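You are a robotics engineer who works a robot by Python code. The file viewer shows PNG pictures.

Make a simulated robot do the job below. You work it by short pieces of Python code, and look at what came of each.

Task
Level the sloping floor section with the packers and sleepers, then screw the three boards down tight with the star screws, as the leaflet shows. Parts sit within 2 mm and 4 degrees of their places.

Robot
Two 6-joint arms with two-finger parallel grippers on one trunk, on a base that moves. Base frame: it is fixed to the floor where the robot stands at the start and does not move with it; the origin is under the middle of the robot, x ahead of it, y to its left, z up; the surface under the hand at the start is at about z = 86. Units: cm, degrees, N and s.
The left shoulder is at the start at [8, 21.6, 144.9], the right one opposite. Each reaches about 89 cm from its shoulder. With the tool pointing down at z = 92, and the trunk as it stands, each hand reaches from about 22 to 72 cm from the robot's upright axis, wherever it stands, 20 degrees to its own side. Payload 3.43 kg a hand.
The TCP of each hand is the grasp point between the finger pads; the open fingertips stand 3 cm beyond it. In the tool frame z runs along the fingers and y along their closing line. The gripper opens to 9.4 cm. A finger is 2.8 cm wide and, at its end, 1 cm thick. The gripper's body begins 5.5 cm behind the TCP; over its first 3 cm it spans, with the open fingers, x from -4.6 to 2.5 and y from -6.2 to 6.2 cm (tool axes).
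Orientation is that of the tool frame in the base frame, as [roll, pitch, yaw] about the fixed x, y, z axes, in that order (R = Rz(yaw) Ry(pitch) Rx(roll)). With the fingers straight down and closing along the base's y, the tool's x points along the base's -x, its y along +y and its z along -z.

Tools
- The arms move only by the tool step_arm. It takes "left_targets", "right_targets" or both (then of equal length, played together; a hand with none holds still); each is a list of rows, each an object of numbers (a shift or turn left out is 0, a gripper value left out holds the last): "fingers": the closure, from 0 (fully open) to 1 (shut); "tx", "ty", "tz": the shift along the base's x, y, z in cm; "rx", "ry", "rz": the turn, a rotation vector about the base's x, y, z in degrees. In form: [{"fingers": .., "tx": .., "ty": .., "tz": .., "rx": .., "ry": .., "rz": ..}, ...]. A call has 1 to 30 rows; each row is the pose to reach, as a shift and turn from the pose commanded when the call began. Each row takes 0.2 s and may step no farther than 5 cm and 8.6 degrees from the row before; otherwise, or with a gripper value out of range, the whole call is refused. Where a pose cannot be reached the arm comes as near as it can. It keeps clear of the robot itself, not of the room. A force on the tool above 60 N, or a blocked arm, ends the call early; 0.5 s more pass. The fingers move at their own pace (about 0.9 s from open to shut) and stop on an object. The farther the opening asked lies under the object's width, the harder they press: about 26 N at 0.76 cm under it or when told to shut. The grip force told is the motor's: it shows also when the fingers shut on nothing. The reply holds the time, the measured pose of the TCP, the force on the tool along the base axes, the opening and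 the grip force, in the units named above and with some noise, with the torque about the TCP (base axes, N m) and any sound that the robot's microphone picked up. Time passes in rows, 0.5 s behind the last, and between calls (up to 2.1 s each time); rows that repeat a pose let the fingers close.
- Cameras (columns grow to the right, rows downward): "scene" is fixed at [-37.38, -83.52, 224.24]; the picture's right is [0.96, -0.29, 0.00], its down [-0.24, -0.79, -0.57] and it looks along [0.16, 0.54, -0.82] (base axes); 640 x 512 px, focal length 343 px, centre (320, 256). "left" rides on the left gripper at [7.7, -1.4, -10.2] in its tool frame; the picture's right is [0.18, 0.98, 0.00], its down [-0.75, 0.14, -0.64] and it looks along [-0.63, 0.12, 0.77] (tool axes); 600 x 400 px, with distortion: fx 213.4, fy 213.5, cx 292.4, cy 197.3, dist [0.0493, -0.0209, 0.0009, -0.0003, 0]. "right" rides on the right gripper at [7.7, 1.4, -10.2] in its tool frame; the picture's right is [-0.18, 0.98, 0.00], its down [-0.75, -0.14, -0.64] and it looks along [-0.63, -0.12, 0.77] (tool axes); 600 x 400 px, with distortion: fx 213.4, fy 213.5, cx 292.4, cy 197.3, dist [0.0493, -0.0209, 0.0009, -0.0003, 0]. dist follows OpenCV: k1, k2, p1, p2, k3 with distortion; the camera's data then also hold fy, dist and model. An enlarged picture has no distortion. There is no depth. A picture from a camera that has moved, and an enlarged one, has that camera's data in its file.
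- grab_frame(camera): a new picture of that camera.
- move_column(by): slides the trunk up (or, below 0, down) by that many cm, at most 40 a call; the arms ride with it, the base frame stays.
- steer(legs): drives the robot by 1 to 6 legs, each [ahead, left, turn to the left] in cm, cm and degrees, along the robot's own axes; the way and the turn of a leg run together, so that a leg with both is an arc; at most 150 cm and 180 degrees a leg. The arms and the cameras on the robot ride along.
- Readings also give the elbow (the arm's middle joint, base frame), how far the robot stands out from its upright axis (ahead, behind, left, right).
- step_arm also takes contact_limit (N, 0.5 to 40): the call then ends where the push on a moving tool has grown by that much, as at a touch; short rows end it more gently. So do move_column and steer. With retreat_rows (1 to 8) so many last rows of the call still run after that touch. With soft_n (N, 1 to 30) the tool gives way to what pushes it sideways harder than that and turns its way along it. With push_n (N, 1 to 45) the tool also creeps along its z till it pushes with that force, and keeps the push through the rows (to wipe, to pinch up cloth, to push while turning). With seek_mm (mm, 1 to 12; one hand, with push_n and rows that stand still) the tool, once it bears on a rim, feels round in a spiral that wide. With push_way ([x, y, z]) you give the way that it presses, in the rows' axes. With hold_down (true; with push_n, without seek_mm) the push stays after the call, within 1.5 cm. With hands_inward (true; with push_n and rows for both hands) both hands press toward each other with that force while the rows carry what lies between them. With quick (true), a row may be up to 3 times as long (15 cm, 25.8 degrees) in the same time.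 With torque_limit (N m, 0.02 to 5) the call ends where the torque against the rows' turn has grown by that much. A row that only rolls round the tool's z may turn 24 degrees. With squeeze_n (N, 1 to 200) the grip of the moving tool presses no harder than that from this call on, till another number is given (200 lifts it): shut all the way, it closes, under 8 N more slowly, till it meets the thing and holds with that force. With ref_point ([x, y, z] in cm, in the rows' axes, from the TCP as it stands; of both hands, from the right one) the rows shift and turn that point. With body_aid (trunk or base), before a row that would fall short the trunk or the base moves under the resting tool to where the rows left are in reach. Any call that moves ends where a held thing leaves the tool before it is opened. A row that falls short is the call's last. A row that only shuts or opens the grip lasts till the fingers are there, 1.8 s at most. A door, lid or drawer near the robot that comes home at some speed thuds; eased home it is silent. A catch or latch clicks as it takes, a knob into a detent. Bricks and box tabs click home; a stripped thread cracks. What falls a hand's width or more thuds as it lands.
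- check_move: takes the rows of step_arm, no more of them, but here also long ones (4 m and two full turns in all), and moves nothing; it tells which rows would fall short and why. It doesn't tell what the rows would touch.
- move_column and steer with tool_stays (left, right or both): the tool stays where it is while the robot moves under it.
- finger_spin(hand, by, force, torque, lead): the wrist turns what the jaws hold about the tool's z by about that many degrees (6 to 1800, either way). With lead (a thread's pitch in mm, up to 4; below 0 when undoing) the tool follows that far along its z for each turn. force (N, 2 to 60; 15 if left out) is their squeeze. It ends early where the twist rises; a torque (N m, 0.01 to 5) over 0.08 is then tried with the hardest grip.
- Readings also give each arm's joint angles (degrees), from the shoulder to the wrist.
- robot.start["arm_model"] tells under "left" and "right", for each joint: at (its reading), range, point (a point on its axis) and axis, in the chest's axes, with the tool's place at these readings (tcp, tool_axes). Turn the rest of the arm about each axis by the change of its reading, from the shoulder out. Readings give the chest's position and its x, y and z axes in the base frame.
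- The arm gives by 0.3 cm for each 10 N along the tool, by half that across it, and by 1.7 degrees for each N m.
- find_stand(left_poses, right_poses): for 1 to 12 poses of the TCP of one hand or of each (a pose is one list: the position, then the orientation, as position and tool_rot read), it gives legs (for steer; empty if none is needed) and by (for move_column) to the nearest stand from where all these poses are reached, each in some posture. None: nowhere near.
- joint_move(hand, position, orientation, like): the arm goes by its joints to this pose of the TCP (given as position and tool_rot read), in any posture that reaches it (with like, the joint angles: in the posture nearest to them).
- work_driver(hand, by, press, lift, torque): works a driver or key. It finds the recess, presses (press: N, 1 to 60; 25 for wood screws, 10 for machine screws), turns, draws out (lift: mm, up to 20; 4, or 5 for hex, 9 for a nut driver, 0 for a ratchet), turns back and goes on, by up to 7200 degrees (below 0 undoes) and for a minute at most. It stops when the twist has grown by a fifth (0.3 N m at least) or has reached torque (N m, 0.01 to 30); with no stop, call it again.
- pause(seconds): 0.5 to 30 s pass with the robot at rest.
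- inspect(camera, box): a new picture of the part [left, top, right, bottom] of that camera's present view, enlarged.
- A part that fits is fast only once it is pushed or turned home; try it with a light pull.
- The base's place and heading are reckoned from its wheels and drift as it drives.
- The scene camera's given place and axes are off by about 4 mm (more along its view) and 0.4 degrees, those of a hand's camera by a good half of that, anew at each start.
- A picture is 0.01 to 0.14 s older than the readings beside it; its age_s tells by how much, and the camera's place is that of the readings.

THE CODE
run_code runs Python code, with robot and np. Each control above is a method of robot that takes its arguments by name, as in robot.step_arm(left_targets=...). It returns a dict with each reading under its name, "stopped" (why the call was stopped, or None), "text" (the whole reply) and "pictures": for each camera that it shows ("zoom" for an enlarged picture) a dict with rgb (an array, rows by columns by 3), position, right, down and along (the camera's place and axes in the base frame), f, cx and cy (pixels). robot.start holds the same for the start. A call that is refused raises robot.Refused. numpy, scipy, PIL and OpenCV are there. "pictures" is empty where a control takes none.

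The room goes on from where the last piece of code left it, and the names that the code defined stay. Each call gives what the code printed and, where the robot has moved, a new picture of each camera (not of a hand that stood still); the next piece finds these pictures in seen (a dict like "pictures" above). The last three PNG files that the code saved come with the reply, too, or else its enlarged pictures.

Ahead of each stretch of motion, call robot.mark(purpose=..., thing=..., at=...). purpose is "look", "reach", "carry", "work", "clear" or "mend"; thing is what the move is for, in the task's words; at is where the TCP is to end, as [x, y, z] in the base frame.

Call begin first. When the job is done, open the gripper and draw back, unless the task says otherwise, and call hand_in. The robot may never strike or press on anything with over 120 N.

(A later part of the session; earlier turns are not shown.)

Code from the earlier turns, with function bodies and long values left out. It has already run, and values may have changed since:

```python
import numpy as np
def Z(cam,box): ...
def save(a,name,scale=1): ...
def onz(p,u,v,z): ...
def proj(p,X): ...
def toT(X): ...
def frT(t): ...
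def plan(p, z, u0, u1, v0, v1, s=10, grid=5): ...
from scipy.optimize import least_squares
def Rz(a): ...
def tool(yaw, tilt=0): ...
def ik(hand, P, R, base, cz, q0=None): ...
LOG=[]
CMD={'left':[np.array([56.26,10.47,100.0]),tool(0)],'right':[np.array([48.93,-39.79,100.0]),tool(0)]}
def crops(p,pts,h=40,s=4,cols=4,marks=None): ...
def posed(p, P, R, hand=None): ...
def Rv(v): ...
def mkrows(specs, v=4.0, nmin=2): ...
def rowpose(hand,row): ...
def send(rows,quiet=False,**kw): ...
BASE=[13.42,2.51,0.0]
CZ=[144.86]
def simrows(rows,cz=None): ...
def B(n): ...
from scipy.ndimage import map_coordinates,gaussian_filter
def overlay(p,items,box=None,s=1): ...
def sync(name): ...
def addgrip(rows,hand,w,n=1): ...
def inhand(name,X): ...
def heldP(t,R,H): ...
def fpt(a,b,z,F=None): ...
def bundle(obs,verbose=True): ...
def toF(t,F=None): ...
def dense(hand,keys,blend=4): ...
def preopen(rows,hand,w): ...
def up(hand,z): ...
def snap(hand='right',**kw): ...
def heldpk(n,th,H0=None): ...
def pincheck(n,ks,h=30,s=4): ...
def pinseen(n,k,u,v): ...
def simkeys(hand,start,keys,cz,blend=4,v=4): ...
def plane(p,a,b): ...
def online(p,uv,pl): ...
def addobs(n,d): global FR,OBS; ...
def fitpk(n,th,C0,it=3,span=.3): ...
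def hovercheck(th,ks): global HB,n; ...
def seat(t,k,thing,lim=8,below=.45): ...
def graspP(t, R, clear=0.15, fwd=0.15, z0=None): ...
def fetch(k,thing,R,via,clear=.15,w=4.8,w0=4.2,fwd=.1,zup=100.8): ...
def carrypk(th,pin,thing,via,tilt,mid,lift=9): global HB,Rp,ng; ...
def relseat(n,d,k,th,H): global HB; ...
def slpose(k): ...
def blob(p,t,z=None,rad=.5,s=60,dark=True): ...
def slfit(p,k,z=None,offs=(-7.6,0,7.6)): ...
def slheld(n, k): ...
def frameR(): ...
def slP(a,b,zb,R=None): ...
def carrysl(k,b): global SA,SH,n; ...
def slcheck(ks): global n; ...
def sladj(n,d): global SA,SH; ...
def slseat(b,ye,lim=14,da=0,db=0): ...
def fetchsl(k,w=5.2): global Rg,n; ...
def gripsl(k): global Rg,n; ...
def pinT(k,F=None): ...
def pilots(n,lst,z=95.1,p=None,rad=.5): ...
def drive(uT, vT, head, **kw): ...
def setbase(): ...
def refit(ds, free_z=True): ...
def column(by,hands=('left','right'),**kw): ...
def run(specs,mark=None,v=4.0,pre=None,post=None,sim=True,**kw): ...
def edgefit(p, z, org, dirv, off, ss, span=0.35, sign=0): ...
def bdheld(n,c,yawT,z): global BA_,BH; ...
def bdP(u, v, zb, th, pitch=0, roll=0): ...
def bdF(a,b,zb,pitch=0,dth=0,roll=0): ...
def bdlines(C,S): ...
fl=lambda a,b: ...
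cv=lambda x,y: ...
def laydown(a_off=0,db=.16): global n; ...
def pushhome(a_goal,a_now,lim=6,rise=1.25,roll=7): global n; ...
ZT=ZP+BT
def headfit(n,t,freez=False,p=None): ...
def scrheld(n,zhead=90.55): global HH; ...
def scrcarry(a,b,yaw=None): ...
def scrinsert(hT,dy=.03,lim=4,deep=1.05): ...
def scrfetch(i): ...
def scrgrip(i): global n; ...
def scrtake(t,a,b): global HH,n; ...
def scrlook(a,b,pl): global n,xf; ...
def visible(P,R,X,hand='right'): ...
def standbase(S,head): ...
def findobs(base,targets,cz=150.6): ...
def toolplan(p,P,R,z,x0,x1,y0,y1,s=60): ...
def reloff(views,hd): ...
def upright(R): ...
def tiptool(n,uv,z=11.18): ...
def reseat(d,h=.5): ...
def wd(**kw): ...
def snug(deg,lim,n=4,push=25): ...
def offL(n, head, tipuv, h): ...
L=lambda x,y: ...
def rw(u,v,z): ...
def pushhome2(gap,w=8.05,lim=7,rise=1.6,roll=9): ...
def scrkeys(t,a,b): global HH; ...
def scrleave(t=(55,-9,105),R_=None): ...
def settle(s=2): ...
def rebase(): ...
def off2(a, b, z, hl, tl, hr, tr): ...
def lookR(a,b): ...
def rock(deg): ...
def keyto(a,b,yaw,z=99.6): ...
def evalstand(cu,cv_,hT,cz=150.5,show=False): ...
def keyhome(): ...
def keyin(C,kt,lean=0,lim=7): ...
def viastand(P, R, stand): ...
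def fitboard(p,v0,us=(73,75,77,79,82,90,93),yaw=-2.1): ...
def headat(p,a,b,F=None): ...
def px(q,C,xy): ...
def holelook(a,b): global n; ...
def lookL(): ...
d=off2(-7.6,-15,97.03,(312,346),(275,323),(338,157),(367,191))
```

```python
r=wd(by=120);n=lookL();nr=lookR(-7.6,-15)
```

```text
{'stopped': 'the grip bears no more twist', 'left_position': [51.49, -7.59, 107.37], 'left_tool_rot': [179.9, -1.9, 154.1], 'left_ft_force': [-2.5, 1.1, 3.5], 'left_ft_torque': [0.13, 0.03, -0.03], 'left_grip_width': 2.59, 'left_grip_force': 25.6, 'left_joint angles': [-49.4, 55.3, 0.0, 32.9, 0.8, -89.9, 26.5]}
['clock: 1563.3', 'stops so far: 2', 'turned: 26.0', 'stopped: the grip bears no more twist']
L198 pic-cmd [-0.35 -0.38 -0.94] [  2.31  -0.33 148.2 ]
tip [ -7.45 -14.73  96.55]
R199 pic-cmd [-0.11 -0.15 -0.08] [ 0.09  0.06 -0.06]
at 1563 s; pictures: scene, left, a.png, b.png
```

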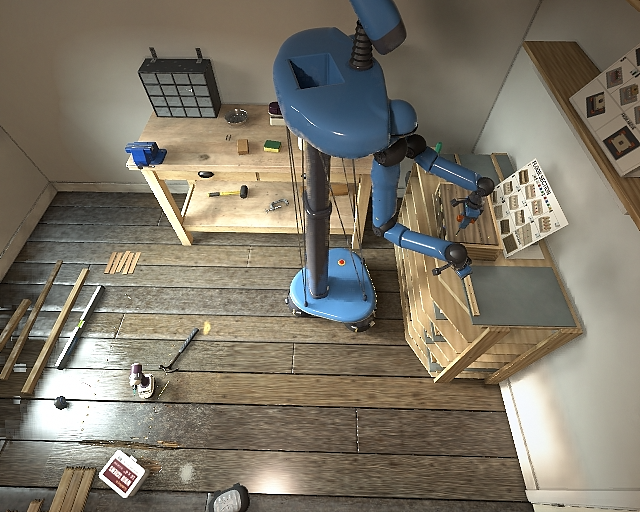

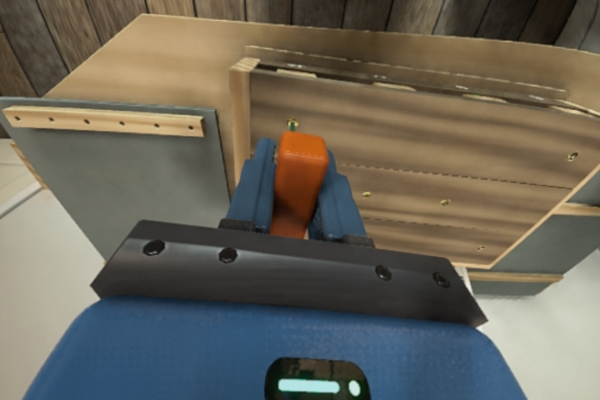

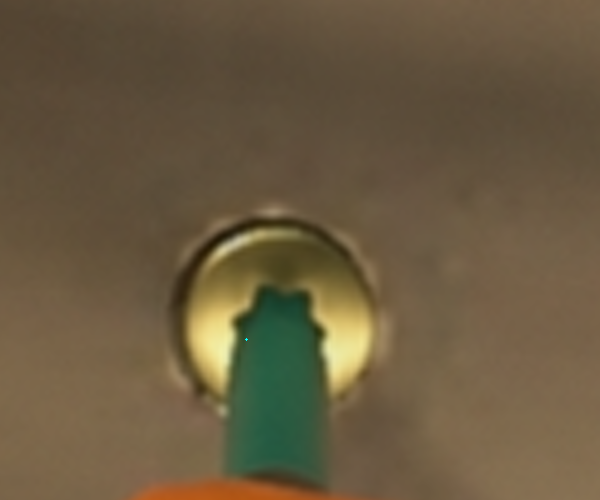

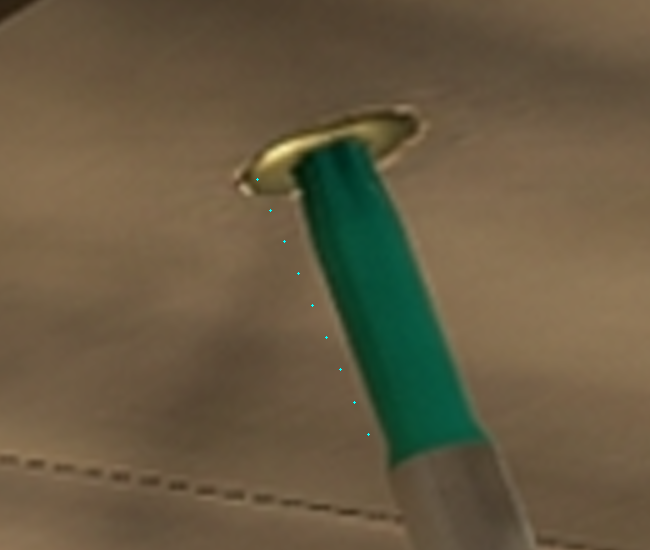

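```python
P,R=CMD['left'];F=np.array(LOG[-1]['left_ft_force']);rel=np.r_[F[:2]*.05,0];KT=np.array([-.42,.05,10.8])
Rg=tool(-21.5,0);Rg=Rv(1.8*Rg[:,1])@Rg;Ph=frT([51.88,73.3,94.4])-Rg@KT;print(ik('left',Ph-[0,0,7.4],Rg,BASE,CZ[0])[:3])
keys=[(P+rel+[0,0,1],R,.4),(P+rel+[0,0,3.2],R,.8),(frT([56,38,111]),tool(-22,5)),(frT([60,62,111]),tool(-21.5,6)),(frT([56,71.8,109.5]),tool(-21.5,2)),(Ph+[0,0,2],Rg,.8),(Ph,Rg,.5)]
r=run({'left':dict(keys=keys,blend=[.3,2,5,4,2,1])},('carry','star key',Ph-[0,0,7.4]));n=lookL()
```

```text
(array([ 13.39,  52.69,   0.  ,  19.94,  -1.  , -74.16, -31.76]), 3.1928384584460213e-14, 17.93603638702267)
left 23 rows; margin 7.6 err 0.00 minJ4 34 elbow z 123 end q [ 13.  45.   0.  48.  -1. -95. -32.] elbowT [ 24.4   57.96 127.45]
left cmdT [ 51.8   73.25 105.21] meas-cmd [ 0.05 -0.04 -0.27] [-0.48 -0.13 -0.09] fk-cmd [ 0.16  0.08 -0.06] [-0.44 -0.21 -0.11] 
   F [0.9, 0.1, -1.6] M [0.0, -0.01, -0.04] w 2.58 gf 25.8 q [13.6, 45.6, 0.0, 47.5, -0.5, -94.5, -32.4]
t 1568.3 stopped None chest [4.3, 21.06, 150.12] []
L200 pic-cmd [ 0.18 -0.07 -0.24] [-0.49 -0.05  0.08]
tip [-10.78  49.74  94.24]
at 1568 s; pictures: scene, left, a.png
```

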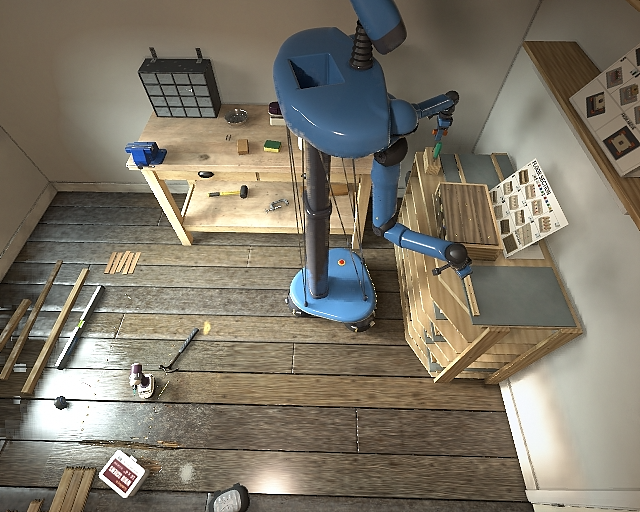

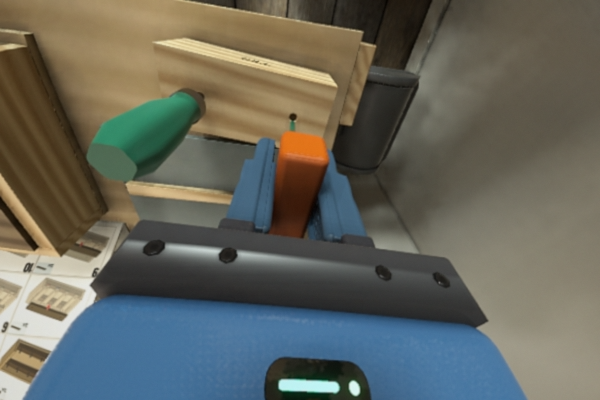

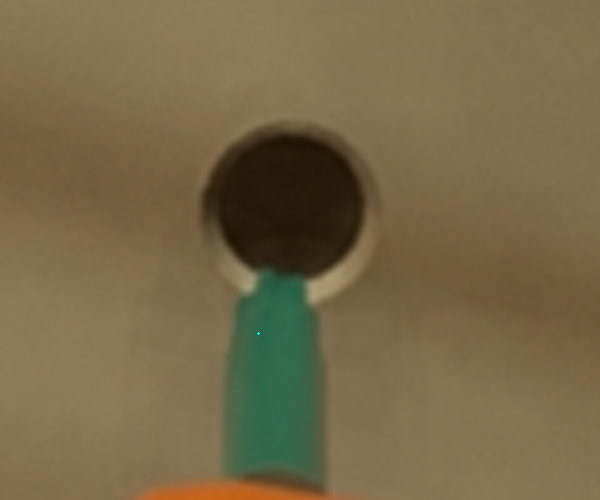

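```python
p=B(n);P,R=CMD['left'];kt=tiptool(n,(1170.2,491.6),KT[2]);tip=P+R@kt;C=onz(p,1173.2,473,93.2);print(kt,tip-C,toT(C))
r=keyin(C,kt,1.3);print('tip z',r['left_position'][2]-KT[2]);save(np.zeros((8,8,3)),'a.png')
```

```text
[-0.29  0.12 10.8 ] [ 0.09 -0.09  1.05] [51.82 73.42 93.2 ]
down in tool [-1.3   0.   57.28]
left cmdT [51.76 73.3  97.8 ] meas-cmd [ 0.02 -0.11  0.07] [0.2  0.24 0.06] fk-cmd [-0.    0.06  0.16] [0.23 0.24 0.05] 
   F [-1.3, 1.2, -0.4] M [0.01, 0.03, -0.02] w 2.58 gf 25.8 q [13.5, 51.3, 0.0, 23.1, -1.0, -75.7, -31.9]
t 1572.0 stopped None chest [4.27, 21.07, 150.12] []
tip z 87.07000000000001
at 1572 s; pictures: scene, left, a.png
```

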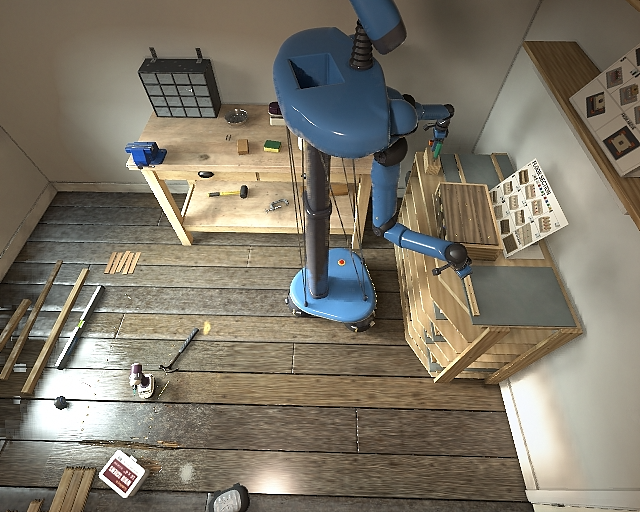

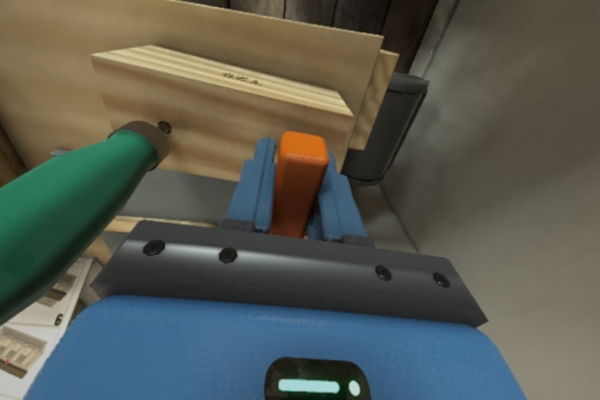

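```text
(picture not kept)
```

```python
scr=[fpt(a,b,ZT) for a,b in ((7.6,15),(7.6,-15),(0,5),(0,-5),(-7.6,15),(-7.6,-15))]
Pf=frT([47,44,116]);Rf=tool(-48,24)
pp=posed(dict(f=853.6,cx=1169.1,cy=788.7,cam='left'),Pf,Rf);print(proj(pp,[frT(t) for t in scr]).round()/4,ik('left',Pf,Rf,BASE,CZ[0])[:3])
P,R=CMD['left'];Pr,Rr=CMD['right']
rows=mkrows({'left':dict(keys=[(P+[0,0,7.5],R,.8),(P+[0,0,13.5],Rv(-6*R[:,1])@R),(frT([50,60,115]),tool(-33,16)),(Pf,Rf)],blend=[1,3,5],w=9.4,wat=.5)},v=4)
preopen(rows,'left',3.8)
rows['right_targets']=[dict(tx=0) if k<len(rows['left_targets'])//2 else dict(fingers=0.0) for k in range(len(rows['left_targets']))]
simrows({'left_targets':rows['left_targets']});ck=robot.check_move(**rows)['text'];print(ck)
for x in rows['left_targets']: print(toT(rowpose('left',x)[0]).round(1),x.get('fingers'))
```

```text
[[306.   157.5 ]
 [180.25 172.  ]
 [240.25 137.75]
 [193.5  145.  ]
 [279.25  87.5 ]
 [115.5  123.75]] (array([  -9.83,   16.85,    0.  ,  114.1 ,   14.53, -110.38,  -27.75]), 2.770605878919236e-14, 4.62493720794437)
left 15 rows; margin 3.2 err 0.00 minJ4 23 elbow z 117 end q [ -10.   17.    0.  114.   15. -110.  -28.] elbowT [ 13.49  45.72 116.71]
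every row is in reach
[51.8 73.3 97.8] 0.5957446808510638
[51.8 73.3 98.8] None
[ 51.8  73.3 101.2] None
[ 51.8  73.3 104.3] None
[ 51.8  73.3 107.9] None
[ 51.6  72.1 111.4] None
[ 51.1  68.5 112.6] None
[ 50.6  64.8 113.7] 0.0
[ 50.1  61.1 114.6] 0.0
[ 49.5  57.3 115.1] 0.0
[ 48.8  53.5 115.4] 0.0
[ 48.1  49.7 115.6] 0.0
[ 47.5  46.5 115.8] 0.0
[ 47.1  44.6 116. ] 0.0
[ 47.  44. 116.] 0.0
at 1572 s; pictures: scene
```

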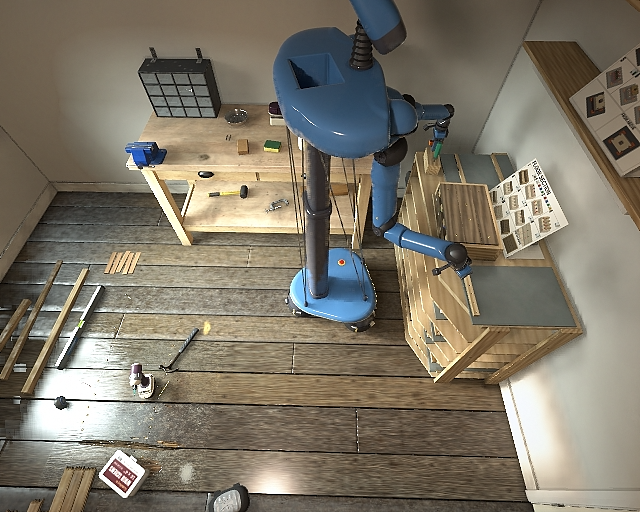

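```python
Rf=tool(-48,34)
rows=mkrows({'left':dict(keys=[(P+[0,0,7.5],R,.8),(P+[0,0,13.5],Rv(-6*R[:,1])@R),(frT([50,60,115]),tool(-33,19)),(Pf,Rf)],blend=[1,3,5],w=9.4,wat=.5)},v=4)
preopen(rows,'left',3.8)
rows['right_targets']=[dict(tx=0) if k<len(rows['left_targets'])//2 else dict(fingers=0.0) for k in range(len(rows['left_targets']))]
simrows({'left_targets':rows['left_targets']});ck=robot.check_move(**rows)['text'];assert 'every row' in ck,ck
robot.mark(purpose='clear',thing='star key',at=Pf.tolist())
r=send(rows)
n=snap('left');p=B(n);nr=snap('right');pr=B(nr)
save(plan(p,ZT,44,76,0,46,s=24,grid=0),'a.png')
save(np.vstack([crops(p,[proj(p,frT(t))[0] for t in scr],h=32,s=3,cols=6),crops(pr,[proj(pr,frT(t))[0] for t in scr],h=32,s=3,cols=6)]),'b.png')
zz=Z('scene',[400,130,570,330]);save(zz['rgb'],'c.png')
```

```text
left 15 rows; margin 6.1 err 0.00 minJ4 23 elbow z 116 end q [  -7.   12.    0.  118.   21. -101.  -29.] elbowT [ 10.5   45.97 115.63]
left cmdT [ 47.  44. 116.] meas-cmd [-0.09 -0.05 -0.15] [0.35 0.21 0.16] fk-cmd [-0.05  0.09 -0.01] [0.43 0.23 0.18] 
   F [-0.3, -0.1, 0.6] M [-0.01, -0.03, 0.01] w 9.39 gf 0.1 q [-7.2, 12.0, 0.0, 117.7, 20.1, -101.3, -28.8]
right cmdT [ 44.95 -17.07 105.91] meas-cmd [-0.02 -0.07 -0.03] [-0.05 -0.01  0.05] fk-cmd [ 0.05  0.06 -0.04] [-0.07  0.1   0.  ] 
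   F [-0.7, -0.4, -1.0] M [0.02, -0.01, 0.02] w 9.37 gf 0.0 q [58.1, 1.4, 0.0, 113.2, 26.1, -102.3, -60.4]
t 1575.8 stopped None chest [4.19, 21.02, 150.17] []
L201 pic-cmd [ 0.02 -0.05 -0.08] [0.33 0.24 0.17]
R202 pic-cmd [ 0.06 -0.03 -0.14] [-0.06  0.06 -0.04]
at 1576 s; pictures: scene, right, left, a.png, b.png, c.png
```

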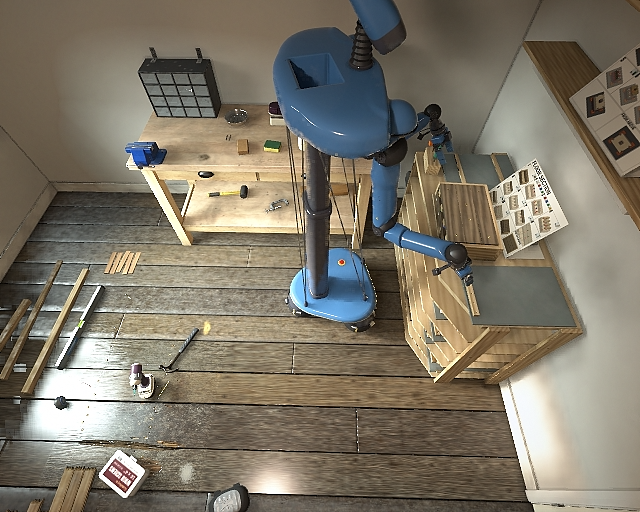

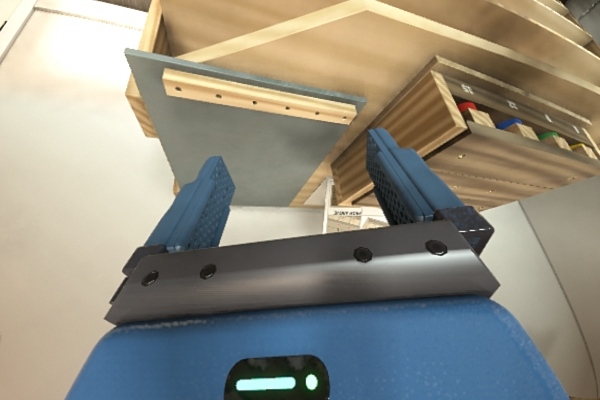

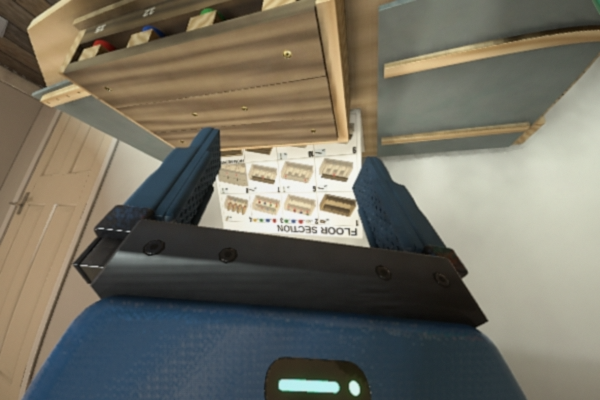

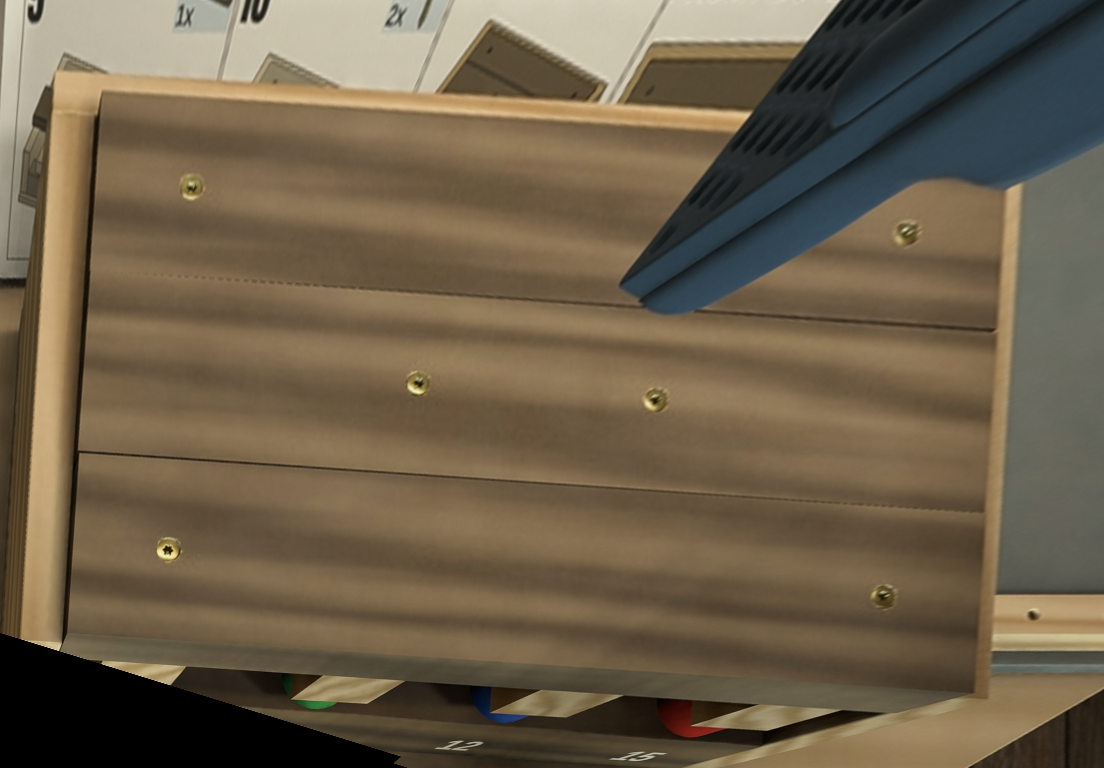

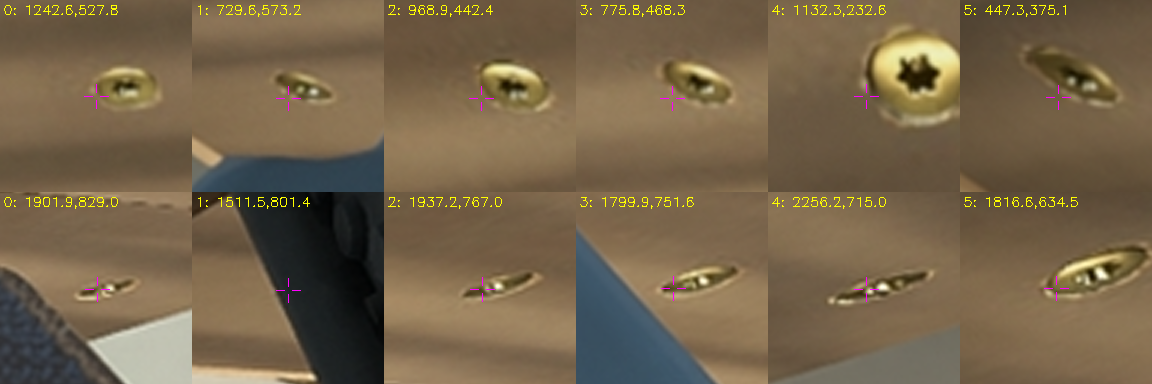

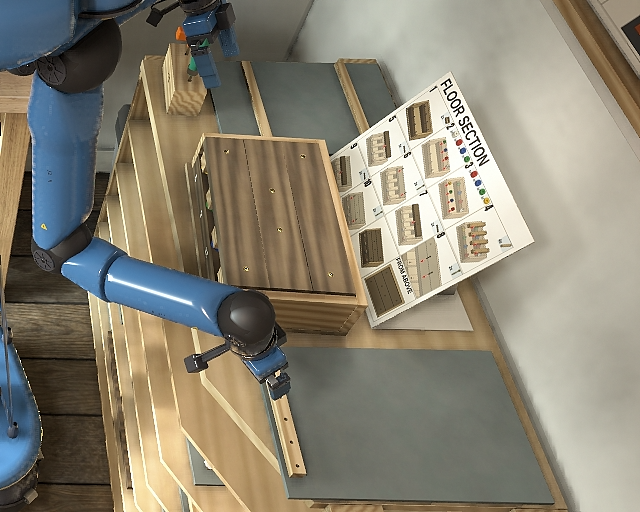

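```python
s0=robot.start['pictures']['scene']['rgb'];s1=robot.grab_frame(camera='scene')['pictures']['scene']['rgb']
zz=Z('scene',[410,125,470,185])
df=np.abs(gaussian_filter(s0.astype(float),(1,1,0))-gaussian_filter(s1.astype(float),(1,1,0))).max(2)
save(np.hstack([s0,np.dstack([np.clip(df*4,0,255)]*3).astype(np.uint8)]),'a.png');save(zz['rgb'],'b.png')
pts=np.array([(191,187),(906,232),(418,383),(655,399),(168,549),(884,596)]);Tm=np.c_[76-pts[:,1]/24,46-pts[:,0]/24];Nm=np.array([(7.6,15),(7.6,-15),(0,5),(0,-5),(-7.6,15),(-7.6,-15)])
s=least_squares(lambda x:((x[3]*Nm@Rz(x[2])[:2,:2].T+x[:2])-Tm).ravel(),[60,23,-3.5,1]);print(s.x,(10*s.fun).round(1),'mm')
print([l for r_ in LOG for l in r_['text'].split('\n') if 'sound' in l.lower() or 'crack' in l.lower() or 'thud' in l.lower()][:20])
```

```text
[59.71 23.62 -3.66  1.  ] [ 0.1  0.1 -0.3 -0.1 -0.2  0.1  0.2 -0.5 -0.2  0.1  0.4  0.4] mm
[]
at 1576 s; pictures: a.png, b.png
```

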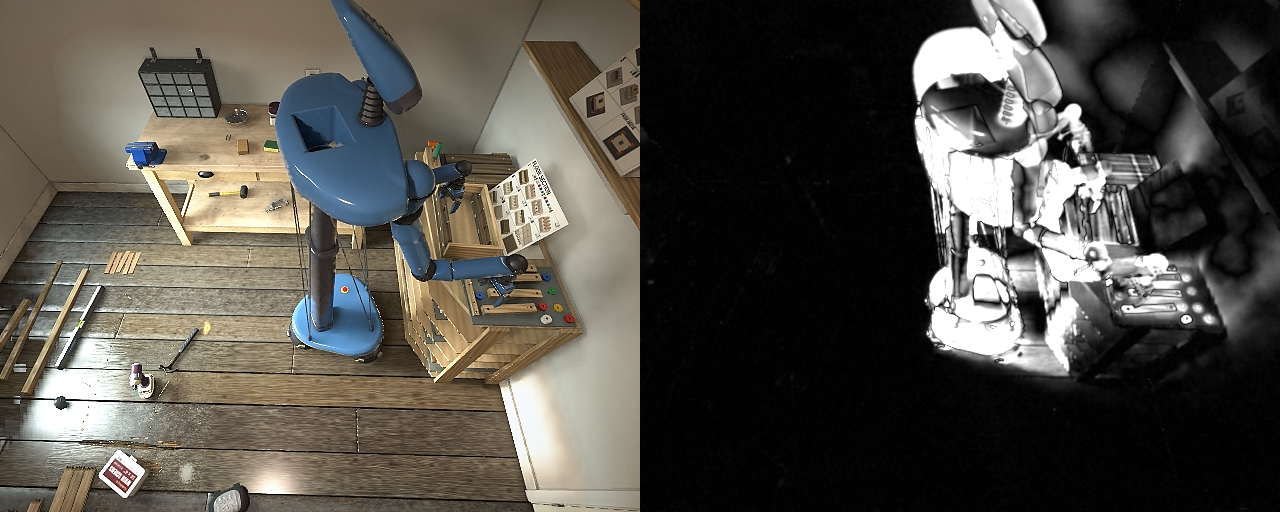

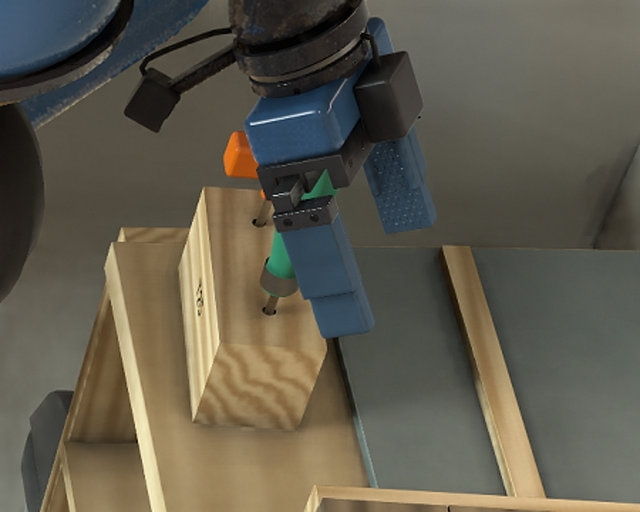

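Request:
hand_in()

```text
Handed in.
```

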